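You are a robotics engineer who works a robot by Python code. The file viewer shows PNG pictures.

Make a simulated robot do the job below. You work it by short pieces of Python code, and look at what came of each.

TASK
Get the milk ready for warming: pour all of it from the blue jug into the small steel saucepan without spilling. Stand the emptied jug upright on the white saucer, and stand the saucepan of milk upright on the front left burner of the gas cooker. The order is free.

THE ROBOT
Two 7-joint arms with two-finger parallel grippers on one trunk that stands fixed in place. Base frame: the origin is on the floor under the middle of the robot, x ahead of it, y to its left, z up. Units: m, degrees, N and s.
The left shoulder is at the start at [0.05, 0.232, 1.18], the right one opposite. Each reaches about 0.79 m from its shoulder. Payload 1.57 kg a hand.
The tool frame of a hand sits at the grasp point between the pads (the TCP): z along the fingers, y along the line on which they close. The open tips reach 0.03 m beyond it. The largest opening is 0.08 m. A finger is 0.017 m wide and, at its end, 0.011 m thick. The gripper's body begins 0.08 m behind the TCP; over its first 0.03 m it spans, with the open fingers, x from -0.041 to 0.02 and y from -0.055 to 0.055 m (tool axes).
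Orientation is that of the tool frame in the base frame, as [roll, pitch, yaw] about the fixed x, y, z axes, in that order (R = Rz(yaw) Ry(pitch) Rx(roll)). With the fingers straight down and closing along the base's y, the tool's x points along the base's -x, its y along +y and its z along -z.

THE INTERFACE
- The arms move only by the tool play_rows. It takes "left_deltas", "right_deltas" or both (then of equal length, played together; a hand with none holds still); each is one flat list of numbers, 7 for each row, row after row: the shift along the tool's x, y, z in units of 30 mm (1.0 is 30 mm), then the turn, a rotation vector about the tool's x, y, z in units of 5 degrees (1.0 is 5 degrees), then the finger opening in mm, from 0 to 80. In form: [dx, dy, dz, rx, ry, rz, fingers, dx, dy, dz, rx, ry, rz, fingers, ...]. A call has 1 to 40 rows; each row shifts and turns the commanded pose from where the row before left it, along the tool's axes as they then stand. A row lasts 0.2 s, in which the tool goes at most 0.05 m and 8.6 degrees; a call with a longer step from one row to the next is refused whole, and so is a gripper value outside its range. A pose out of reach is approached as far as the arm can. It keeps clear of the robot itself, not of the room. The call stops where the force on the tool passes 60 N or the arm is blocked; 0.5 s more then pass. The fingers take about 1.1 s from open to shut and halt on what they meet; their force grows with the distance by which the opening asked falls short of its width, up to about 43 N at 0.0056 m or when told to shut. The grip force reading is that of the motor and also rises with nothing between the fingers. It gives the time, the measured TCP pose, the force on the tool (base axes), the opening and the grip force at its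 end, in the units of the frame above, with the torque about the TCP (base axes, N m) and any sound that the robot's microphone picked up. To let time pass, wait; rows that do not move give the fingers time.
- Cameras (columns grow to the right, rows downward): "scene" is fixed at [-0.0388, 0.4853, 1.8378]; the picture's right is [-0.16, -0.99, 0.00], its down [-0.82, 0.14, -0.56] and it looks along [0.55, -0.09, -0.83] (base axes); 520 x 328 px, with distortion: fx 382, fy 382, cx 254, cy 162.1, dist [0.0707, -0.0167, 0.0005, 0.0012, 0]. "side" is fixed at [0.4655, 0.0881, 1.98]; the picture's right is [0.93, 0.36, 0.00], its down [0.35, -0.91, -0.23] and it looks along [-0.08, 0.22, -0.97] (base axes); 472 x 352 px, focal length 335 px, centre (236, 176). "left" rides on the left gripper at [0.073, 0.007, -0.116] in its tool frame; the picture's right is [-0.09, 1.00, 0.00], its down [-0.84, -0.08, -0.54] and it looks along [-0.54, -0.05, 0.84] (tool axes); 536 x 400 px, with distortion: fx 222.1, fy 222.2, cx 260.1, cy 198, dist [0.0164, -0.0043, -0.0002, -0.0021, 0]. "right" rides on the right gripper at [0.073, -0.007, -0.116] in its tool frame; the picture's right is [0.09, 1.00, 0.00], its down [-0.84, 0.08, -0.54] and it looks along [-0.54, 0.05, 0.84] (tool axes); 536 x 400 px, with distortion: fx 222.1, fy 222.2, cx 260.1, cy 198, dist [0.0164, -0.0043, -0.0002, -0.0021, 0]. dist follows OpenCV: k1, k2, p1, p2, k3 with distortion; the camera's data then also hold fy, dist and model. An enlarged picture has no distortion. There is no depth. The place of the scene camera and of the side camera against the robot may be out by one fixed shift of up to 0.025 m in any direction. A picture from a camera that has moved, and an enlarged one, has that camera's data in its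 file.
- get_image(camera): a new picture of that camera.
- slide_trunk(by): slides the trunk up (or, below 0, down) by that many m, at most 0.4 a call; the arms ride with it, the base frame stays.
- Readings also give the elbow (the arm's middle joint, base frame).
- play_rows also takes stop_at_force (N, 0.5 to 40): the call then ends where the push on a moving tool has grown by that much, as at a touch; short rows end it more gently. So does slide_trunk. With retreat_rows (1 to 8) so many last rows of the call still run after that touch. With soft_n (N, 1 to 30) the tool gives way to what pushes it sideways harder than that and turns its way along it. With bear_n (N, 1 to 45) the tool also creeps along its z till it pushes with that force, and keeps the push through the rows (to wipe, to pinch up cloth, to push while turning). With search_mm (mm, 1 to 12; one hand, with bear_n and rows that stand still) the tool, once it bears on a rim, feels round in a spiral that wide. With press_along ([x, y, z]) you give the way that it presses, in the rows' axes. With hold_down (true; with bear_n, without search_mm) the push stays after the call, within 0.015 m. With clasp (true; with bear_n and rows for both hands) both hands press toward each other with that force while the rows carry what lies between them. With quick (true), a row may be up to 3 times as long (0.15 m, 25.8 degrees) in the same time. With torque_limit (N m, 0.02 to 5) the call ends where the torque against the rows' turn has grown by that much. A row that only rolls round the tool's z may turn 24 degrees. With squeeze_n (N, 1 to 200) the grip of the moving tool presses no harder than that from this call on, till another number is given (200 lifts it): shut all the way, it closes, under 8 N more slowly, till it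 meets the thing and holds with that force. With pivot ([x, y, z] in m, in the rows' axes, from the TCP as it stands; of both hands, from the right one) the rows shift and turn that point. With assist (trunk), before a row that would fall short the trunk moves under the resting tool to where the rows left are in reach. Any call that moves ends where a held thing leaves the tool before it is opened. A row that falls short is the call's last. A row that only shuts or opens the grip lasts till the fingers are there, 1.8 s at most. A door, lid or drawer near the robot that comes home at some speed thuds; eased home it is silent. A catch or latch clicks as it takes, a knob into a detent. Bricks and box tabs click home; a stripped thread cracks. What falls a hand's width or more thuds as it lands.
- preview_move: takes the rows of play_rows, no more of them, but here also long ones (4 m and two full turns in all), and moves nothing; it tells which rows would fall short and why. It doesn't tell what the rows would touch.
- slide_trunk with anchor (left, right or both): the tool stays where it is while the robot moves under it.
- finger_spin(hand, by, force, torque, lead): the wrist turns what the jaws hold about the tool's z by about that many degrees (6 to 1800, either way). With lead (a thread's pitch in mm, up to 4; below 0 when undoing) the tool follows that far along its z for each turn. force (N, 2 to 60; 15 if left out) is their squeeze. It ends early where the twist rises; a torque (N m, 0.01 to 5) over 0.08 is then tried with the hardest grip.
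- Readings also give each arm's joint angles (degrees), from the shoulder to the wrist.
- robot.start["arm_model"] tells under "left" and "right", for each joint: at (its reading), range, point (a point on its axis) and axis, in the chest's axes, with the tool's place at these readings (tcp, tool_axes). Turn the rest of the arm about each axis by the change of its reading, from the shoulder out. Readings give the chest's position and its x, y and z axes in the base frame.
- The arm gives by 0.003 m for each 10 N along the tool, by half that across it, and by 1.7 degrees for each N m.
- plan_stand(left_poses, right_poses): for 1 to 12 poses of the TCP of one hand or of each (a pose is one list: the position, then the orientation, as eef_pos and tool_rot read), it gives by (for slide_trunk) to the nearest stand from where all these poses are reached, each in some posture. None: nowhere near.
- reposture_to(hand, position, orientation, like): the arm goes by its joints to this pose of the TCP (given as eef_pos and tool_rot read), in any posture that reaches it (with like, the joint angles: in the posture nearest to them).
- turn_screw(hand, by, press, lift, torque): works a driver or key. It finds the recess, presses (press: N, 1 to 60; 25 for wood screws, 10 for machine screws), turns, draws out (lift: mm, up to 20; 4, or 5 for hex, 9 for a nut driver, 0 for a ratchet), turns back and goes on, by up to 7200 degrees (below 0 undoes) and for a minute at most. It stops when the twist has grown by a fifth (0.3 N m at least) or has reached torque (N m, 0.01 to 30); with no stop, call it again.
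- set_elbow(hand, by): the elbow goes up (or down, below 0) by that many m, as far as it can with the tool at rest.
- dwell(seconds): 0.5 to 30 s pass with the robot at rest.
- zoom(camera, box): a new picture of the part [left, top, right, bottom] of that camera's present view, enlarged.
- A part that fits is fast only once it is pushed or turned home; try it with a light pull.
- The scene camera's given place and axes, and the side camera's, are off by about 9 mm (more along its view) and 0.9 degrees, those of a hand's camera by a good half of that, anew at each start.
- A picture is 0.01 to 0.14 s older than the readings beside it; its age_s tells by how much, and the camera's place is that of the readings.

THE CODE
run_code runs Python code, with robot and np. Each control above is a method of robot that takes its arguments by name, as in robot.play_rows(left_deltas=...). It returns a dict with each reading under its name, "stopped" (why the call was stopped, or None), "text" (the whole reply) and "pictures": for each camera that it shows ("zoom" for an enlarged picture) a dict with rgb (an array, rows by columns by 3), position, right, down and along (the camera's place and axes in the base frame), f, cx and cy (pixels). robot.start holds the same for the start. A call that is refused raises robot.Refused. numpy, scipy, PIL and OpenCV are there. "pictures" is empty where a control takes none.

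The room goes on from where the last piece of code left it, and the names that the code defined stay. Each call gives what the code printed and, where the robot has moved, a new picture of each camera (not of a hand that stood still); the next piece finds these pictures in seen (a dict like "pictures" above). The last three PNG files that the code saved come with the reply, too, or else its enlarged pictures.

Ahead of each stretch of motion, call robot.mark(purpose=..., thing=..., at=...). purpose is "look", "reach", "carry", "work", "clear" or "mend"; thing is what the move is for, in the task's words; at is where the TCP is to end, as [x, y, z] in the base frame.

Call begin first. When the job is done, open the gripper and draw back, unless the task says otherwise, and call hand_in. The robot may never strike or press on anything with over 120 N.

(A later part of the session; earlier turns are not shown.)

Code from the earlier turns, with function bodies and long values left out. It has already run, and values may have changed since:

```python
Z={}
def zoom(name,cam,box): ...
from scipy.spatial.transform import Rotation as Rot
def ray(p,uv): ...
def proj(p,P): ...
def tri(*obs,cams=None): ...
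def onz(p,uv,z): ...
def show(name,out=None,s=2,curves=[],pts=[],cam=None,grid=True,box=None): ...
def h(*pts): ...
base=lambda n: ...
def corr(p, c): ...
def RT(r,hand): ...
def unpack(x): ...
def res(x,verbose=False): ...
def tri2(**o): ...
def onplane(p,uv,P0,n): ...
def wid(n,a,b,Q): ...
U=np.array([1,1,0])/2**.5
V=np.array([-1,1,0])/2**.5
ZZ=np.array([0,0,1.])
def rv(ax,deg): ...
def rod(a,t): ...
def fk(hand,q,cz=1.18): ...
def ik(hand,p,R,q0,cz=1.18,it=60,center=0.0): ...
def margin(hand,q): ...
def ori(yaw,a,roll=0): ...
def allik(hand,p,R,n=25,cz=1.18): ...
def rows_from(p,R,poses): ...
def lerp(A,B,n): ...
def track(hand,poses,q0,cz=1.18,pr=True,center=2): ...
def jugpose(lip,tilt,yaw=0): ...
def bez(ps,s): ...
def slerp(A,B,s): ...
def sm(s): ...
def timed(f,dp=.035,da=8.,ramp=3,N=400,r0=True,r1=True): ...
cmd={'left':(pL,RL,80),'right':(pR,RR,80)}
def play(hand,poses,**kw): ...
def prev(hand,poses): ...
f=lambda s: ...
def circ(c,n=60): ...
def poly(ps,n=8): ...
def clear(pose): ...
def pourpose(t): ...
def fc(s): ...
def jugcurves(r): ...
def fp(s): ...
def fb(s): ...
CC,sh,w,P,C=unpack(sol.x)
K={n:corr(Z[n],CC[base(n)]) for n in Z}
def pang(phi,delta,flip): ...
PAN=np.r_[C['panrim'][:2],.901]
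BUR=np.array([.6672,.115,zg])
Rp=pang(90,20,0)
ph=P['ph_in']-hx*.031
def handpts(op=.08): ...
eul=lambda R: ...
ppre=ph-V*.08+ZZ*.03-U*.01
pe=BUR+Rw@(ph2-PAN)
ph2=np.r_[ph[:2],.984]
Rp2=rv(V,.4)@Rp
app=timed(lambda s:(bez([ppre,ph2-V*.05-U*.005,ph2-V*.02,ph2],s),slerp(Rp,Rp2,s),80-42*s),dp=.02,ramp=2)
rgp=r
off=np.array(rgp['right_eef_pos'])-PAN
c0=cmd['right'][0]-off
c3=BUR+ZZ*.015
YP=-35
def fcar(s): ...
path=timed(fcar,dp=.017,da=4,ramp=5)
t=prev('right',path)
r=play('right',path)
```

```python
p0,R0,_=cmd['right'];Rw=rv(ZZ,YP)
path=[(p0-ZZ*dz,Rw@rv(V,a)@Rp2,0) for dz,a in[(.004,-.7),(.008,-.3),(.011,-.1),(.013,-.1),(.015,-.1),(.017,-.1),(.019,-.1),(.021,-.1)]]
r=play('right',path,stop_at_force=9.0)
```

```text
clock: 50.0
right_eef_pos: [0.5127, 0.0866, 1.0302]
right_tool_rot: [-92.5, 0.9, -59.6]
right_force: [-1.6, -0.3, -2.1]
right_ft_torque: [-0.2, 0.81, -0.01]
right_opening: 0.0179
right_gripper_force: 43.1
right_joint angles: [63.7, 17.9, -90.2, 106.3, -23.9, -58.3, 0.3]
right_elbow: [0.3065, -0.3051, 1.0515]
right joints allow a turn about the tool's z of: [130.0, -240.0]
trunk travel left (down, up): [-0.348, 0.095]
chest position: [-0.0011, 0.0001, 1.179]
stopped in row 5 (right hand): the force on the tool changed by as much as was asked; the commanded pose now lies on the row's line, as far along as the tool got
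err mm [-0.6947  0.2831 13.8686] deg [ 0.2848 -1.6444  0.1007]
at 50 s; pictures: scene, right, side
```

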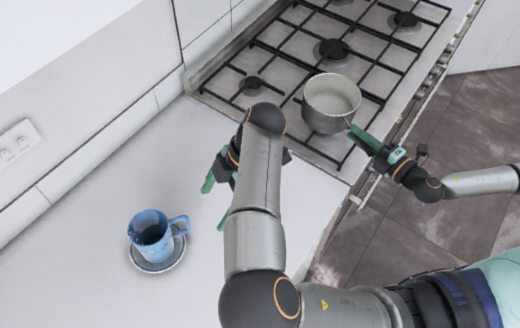

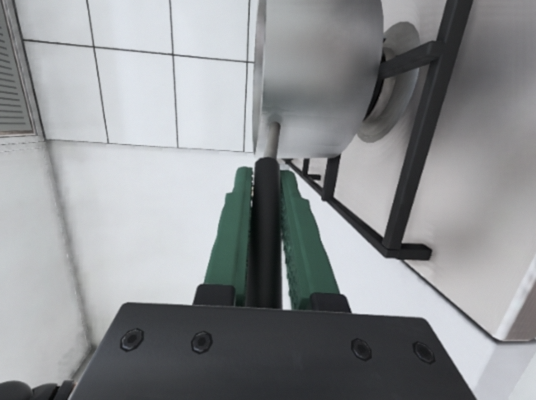

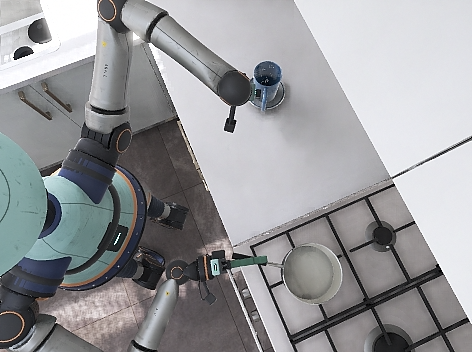

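```python
p0,R0,_=cmd['right'];Vw=Rw@V
r=play('right',[(p0+ZZ*.0007,rv(Vw,.75)@R0,0),(p0+ZZ*.0013,rv(Vw,1.5)@R0,0)])
p,R=RT(r,'right');print('tilt vs grasp',np.degrees(Rot.from_matrix(R@(Rw@RT(rgp,'right')[1]).T).as_rotvec()))
zoom('right_q4','right',[320,0,480,200])
```

```text
clock: 50.7
right_eef_pos: [0.5145, 0.0868, 1.0319]
right_tool_rot: [-93.7, 1.5, -59.7]
right_force: [-0.1, 0.0, 0.4]
right_ft_torque: [0.01, 0.33, 0.03]
right_opening: 0.0179
right_gripper_force: 43.5
right_joint angles: [64.4, 17.9, -89.6, 106.5, -21.3, -58.2, -0.4]
right_elbow: [0.3064, -0.3055, 1.0564]
right joints allow a turn about the tool's z of: [130.0, -240.0]
trunk travel left (down, up): [-0.348, 0.095]
chest position: [-0.001, 0.0002, 1.1791]
err mm [1.8 0.2 0.4] deg [ 0.171  -0.1389 -0.0768]
tilt vs grasp [ 0.2017 -0.3452 -0.0105]
right_q4 {'position': array([ 0.4513, -0.0343,  1.0437]), 'right': array([-0.0213, -0.0904, -0.9957]), 'down': array([-0.8936,  0.4485, -0.0217]), 'along': array([ 0.4485,  0.8892, -0.0903]), 'f': 443.8, 'cx': -10.2, 'cy': 391.4, 'age_s': 0.12, 'rgb': (396, 536, 3)}
at 51 s; pictures: scene, side, right_q4.png
```

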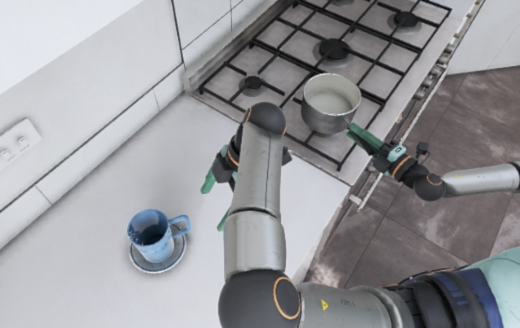

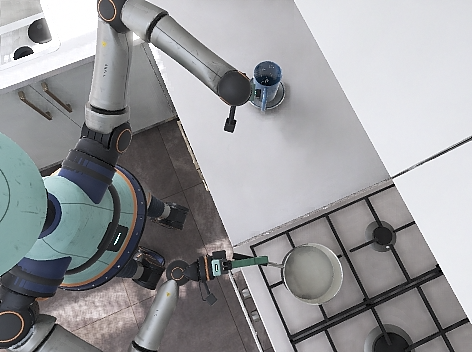

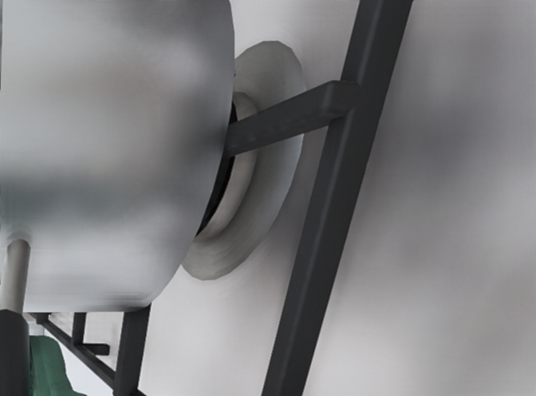

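```python
p0,R0,_=cmd['right']
zt=R0[:,2].copy();xt=R0[:,0].copy();xt[2]=0
pend=p0-zt*.10+xt*.08+ZZ*.015
back=timed(lambda s:(bez([p0,p0-zt*.04+xt*.035,pend],s),R0,52+28*sm((s-.3)/.6)),dp=.028,ramp=3)
t=prev('right',back);print(t);assert t.startswith('every')
robot.mark(purpose='clear',thing='saucepan of milk',at=[float(x) for x in pend])
r=play('right',[(p0,R0,52)]+back)
zoom('side_e1','side',[235,220,355,320]);zoom('scene_e1','scene',[260,55,400,175]);zoom('side_e2','side',[180,45,360,235])
for n in('side_e1','scene_e1'):
    K[n]=corr(Z[n],CC[base(n)]);show(n,cam=K[n],curves=[circ([*BUR[:2],1.030,.080])],grid=False)
show('side_e2',grid=False)
```

```text
every row is in reach
clock: 54.3
right_eef_pos: [0.4674, -0.0339, 1.0525]
right_tool_rot: [-95.4, 1.9, -59.7]
right_force: [0.1, -0.3, 0.0]
right_ft_torque: [-0.01, -0.01, 0.02]
right_opening: 0.0797
right_gripper_force: 0.0
right_joint angles: [65.0, 44.2, -89.1, 131.1, -18.2, -56.6, -1.0]
right_elbow: [0.2526, -0.4219, 1.082]
right joints allow a turn about the tool's z of: [220.0, -220.0]
trunk travel left (down, up): [-0.348, 0.095]
chest position: [-0.0011, 0.0001, 1.1789]
err mm [ 0.2547 -0.9111 -0.8105] deg [-0.342   1.5298 -0.0282]
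side_e1 {'position': array([0.4655, 0.0881, 1.98  ]), 'right': array([0.9325, 0.3611, 0.    ]), 'down': array([ 0.3511, -0.9067, -0.2338]), 'along': array([-0.0844,  0.2181, -0.9723]), 'f': 1178.2, 'cx': 28.3, 'cy': -154.9, 'age_s': 0.105, 'rgb': (352, 472, 3)}
scene_e1 {'position': array([-0.0388,  0.4853,  1.8378]), 'right': array([-0.1649, -0.9863,  0.    ]), 'down': array([-0.8183,  0.1368, -0.5583]), 'along': array([ 0.5507, -0.0921, -0.8296]), 'f': 1046.8, 'cx': 53.9, 'cy': 291.9, 'age_s': 0.104, 'rgb': (327, 520, 3)}
side_e2 {'position': array([0.4655, 0.0881, 1.98  ]), 'right': array([0.9325, 0.3611, 0.    ]), 'down': array([ 0.3511, -0.9067, -0.2338]), 'along': array([-0.0844,  0.2181, -0.9723]), 'f': 620.1, 'cx': 173.0, 'cy': 242.7, 'age_s': 0.105, 'rgb': (352, 472, 3)}
at 54 s; pictures: scene, right, side, v_side_e1.png, v_scene_e1.png, v_side_e2.png
```

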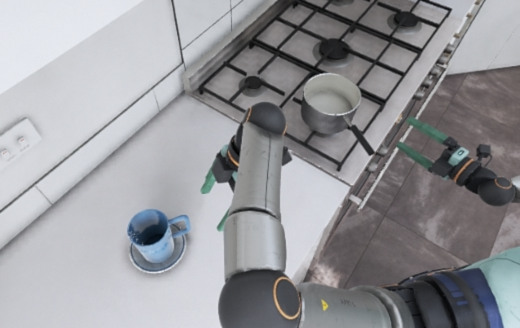

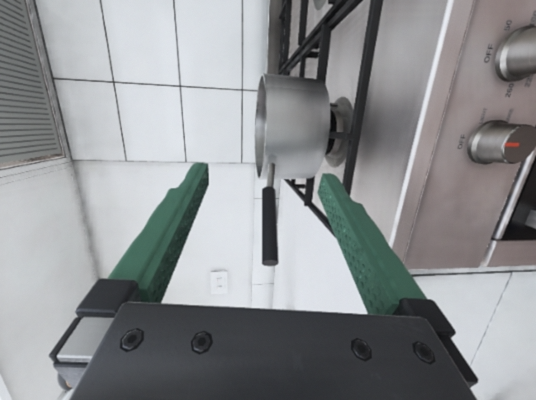

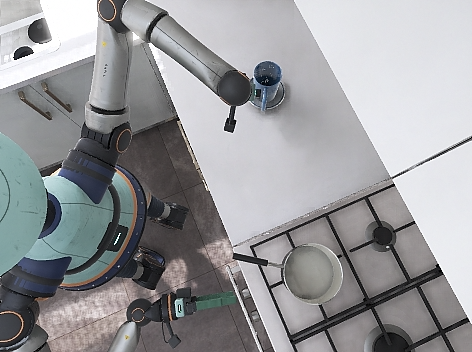

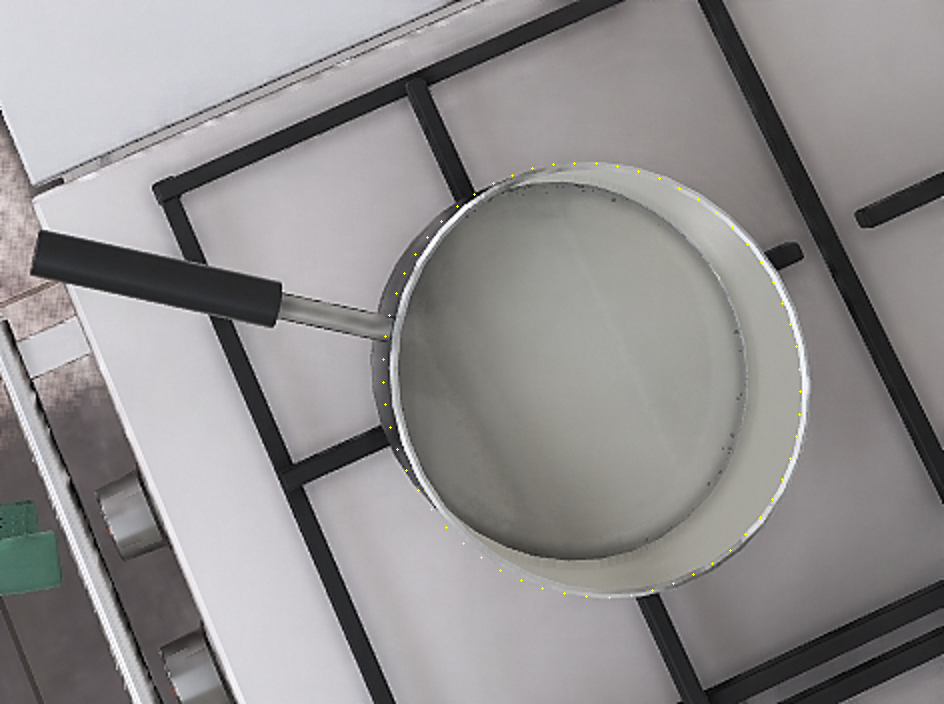

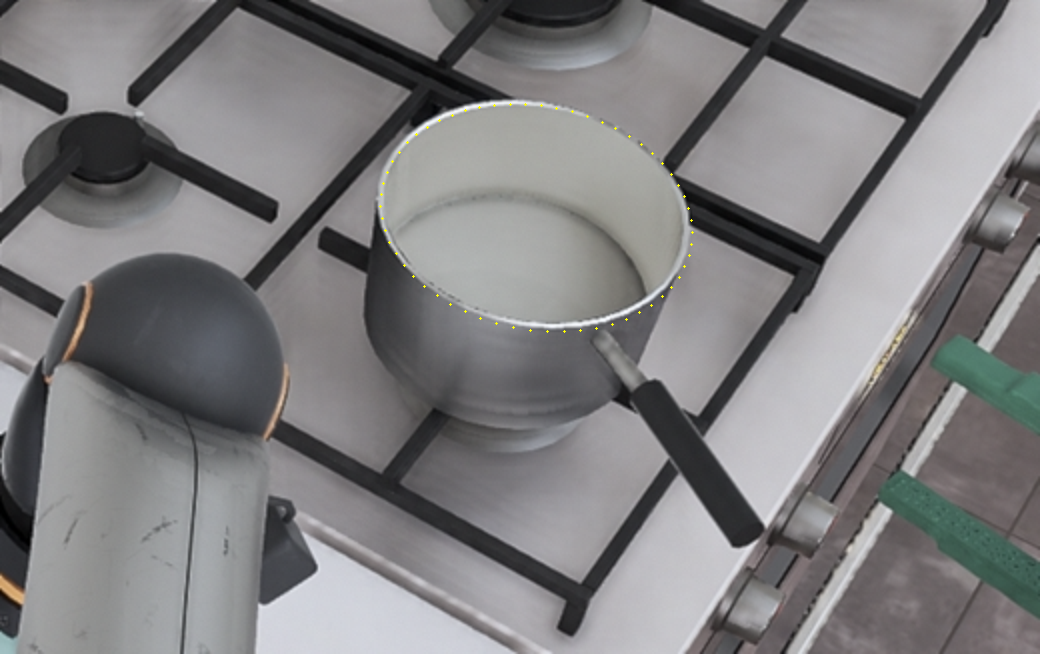

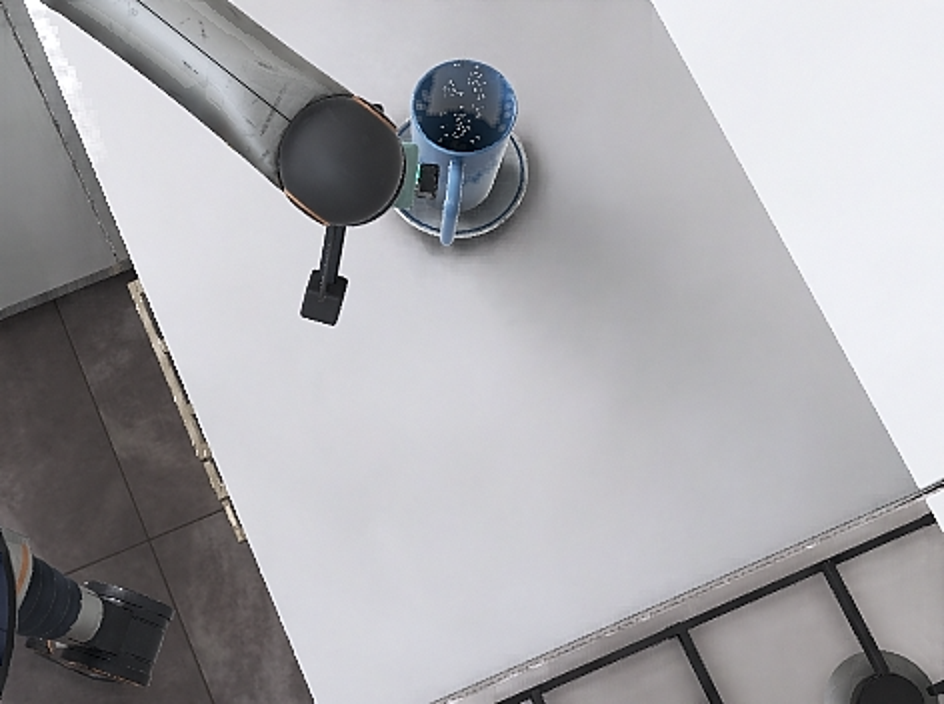

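Request:
hand_in()

```text
Handed in.
```

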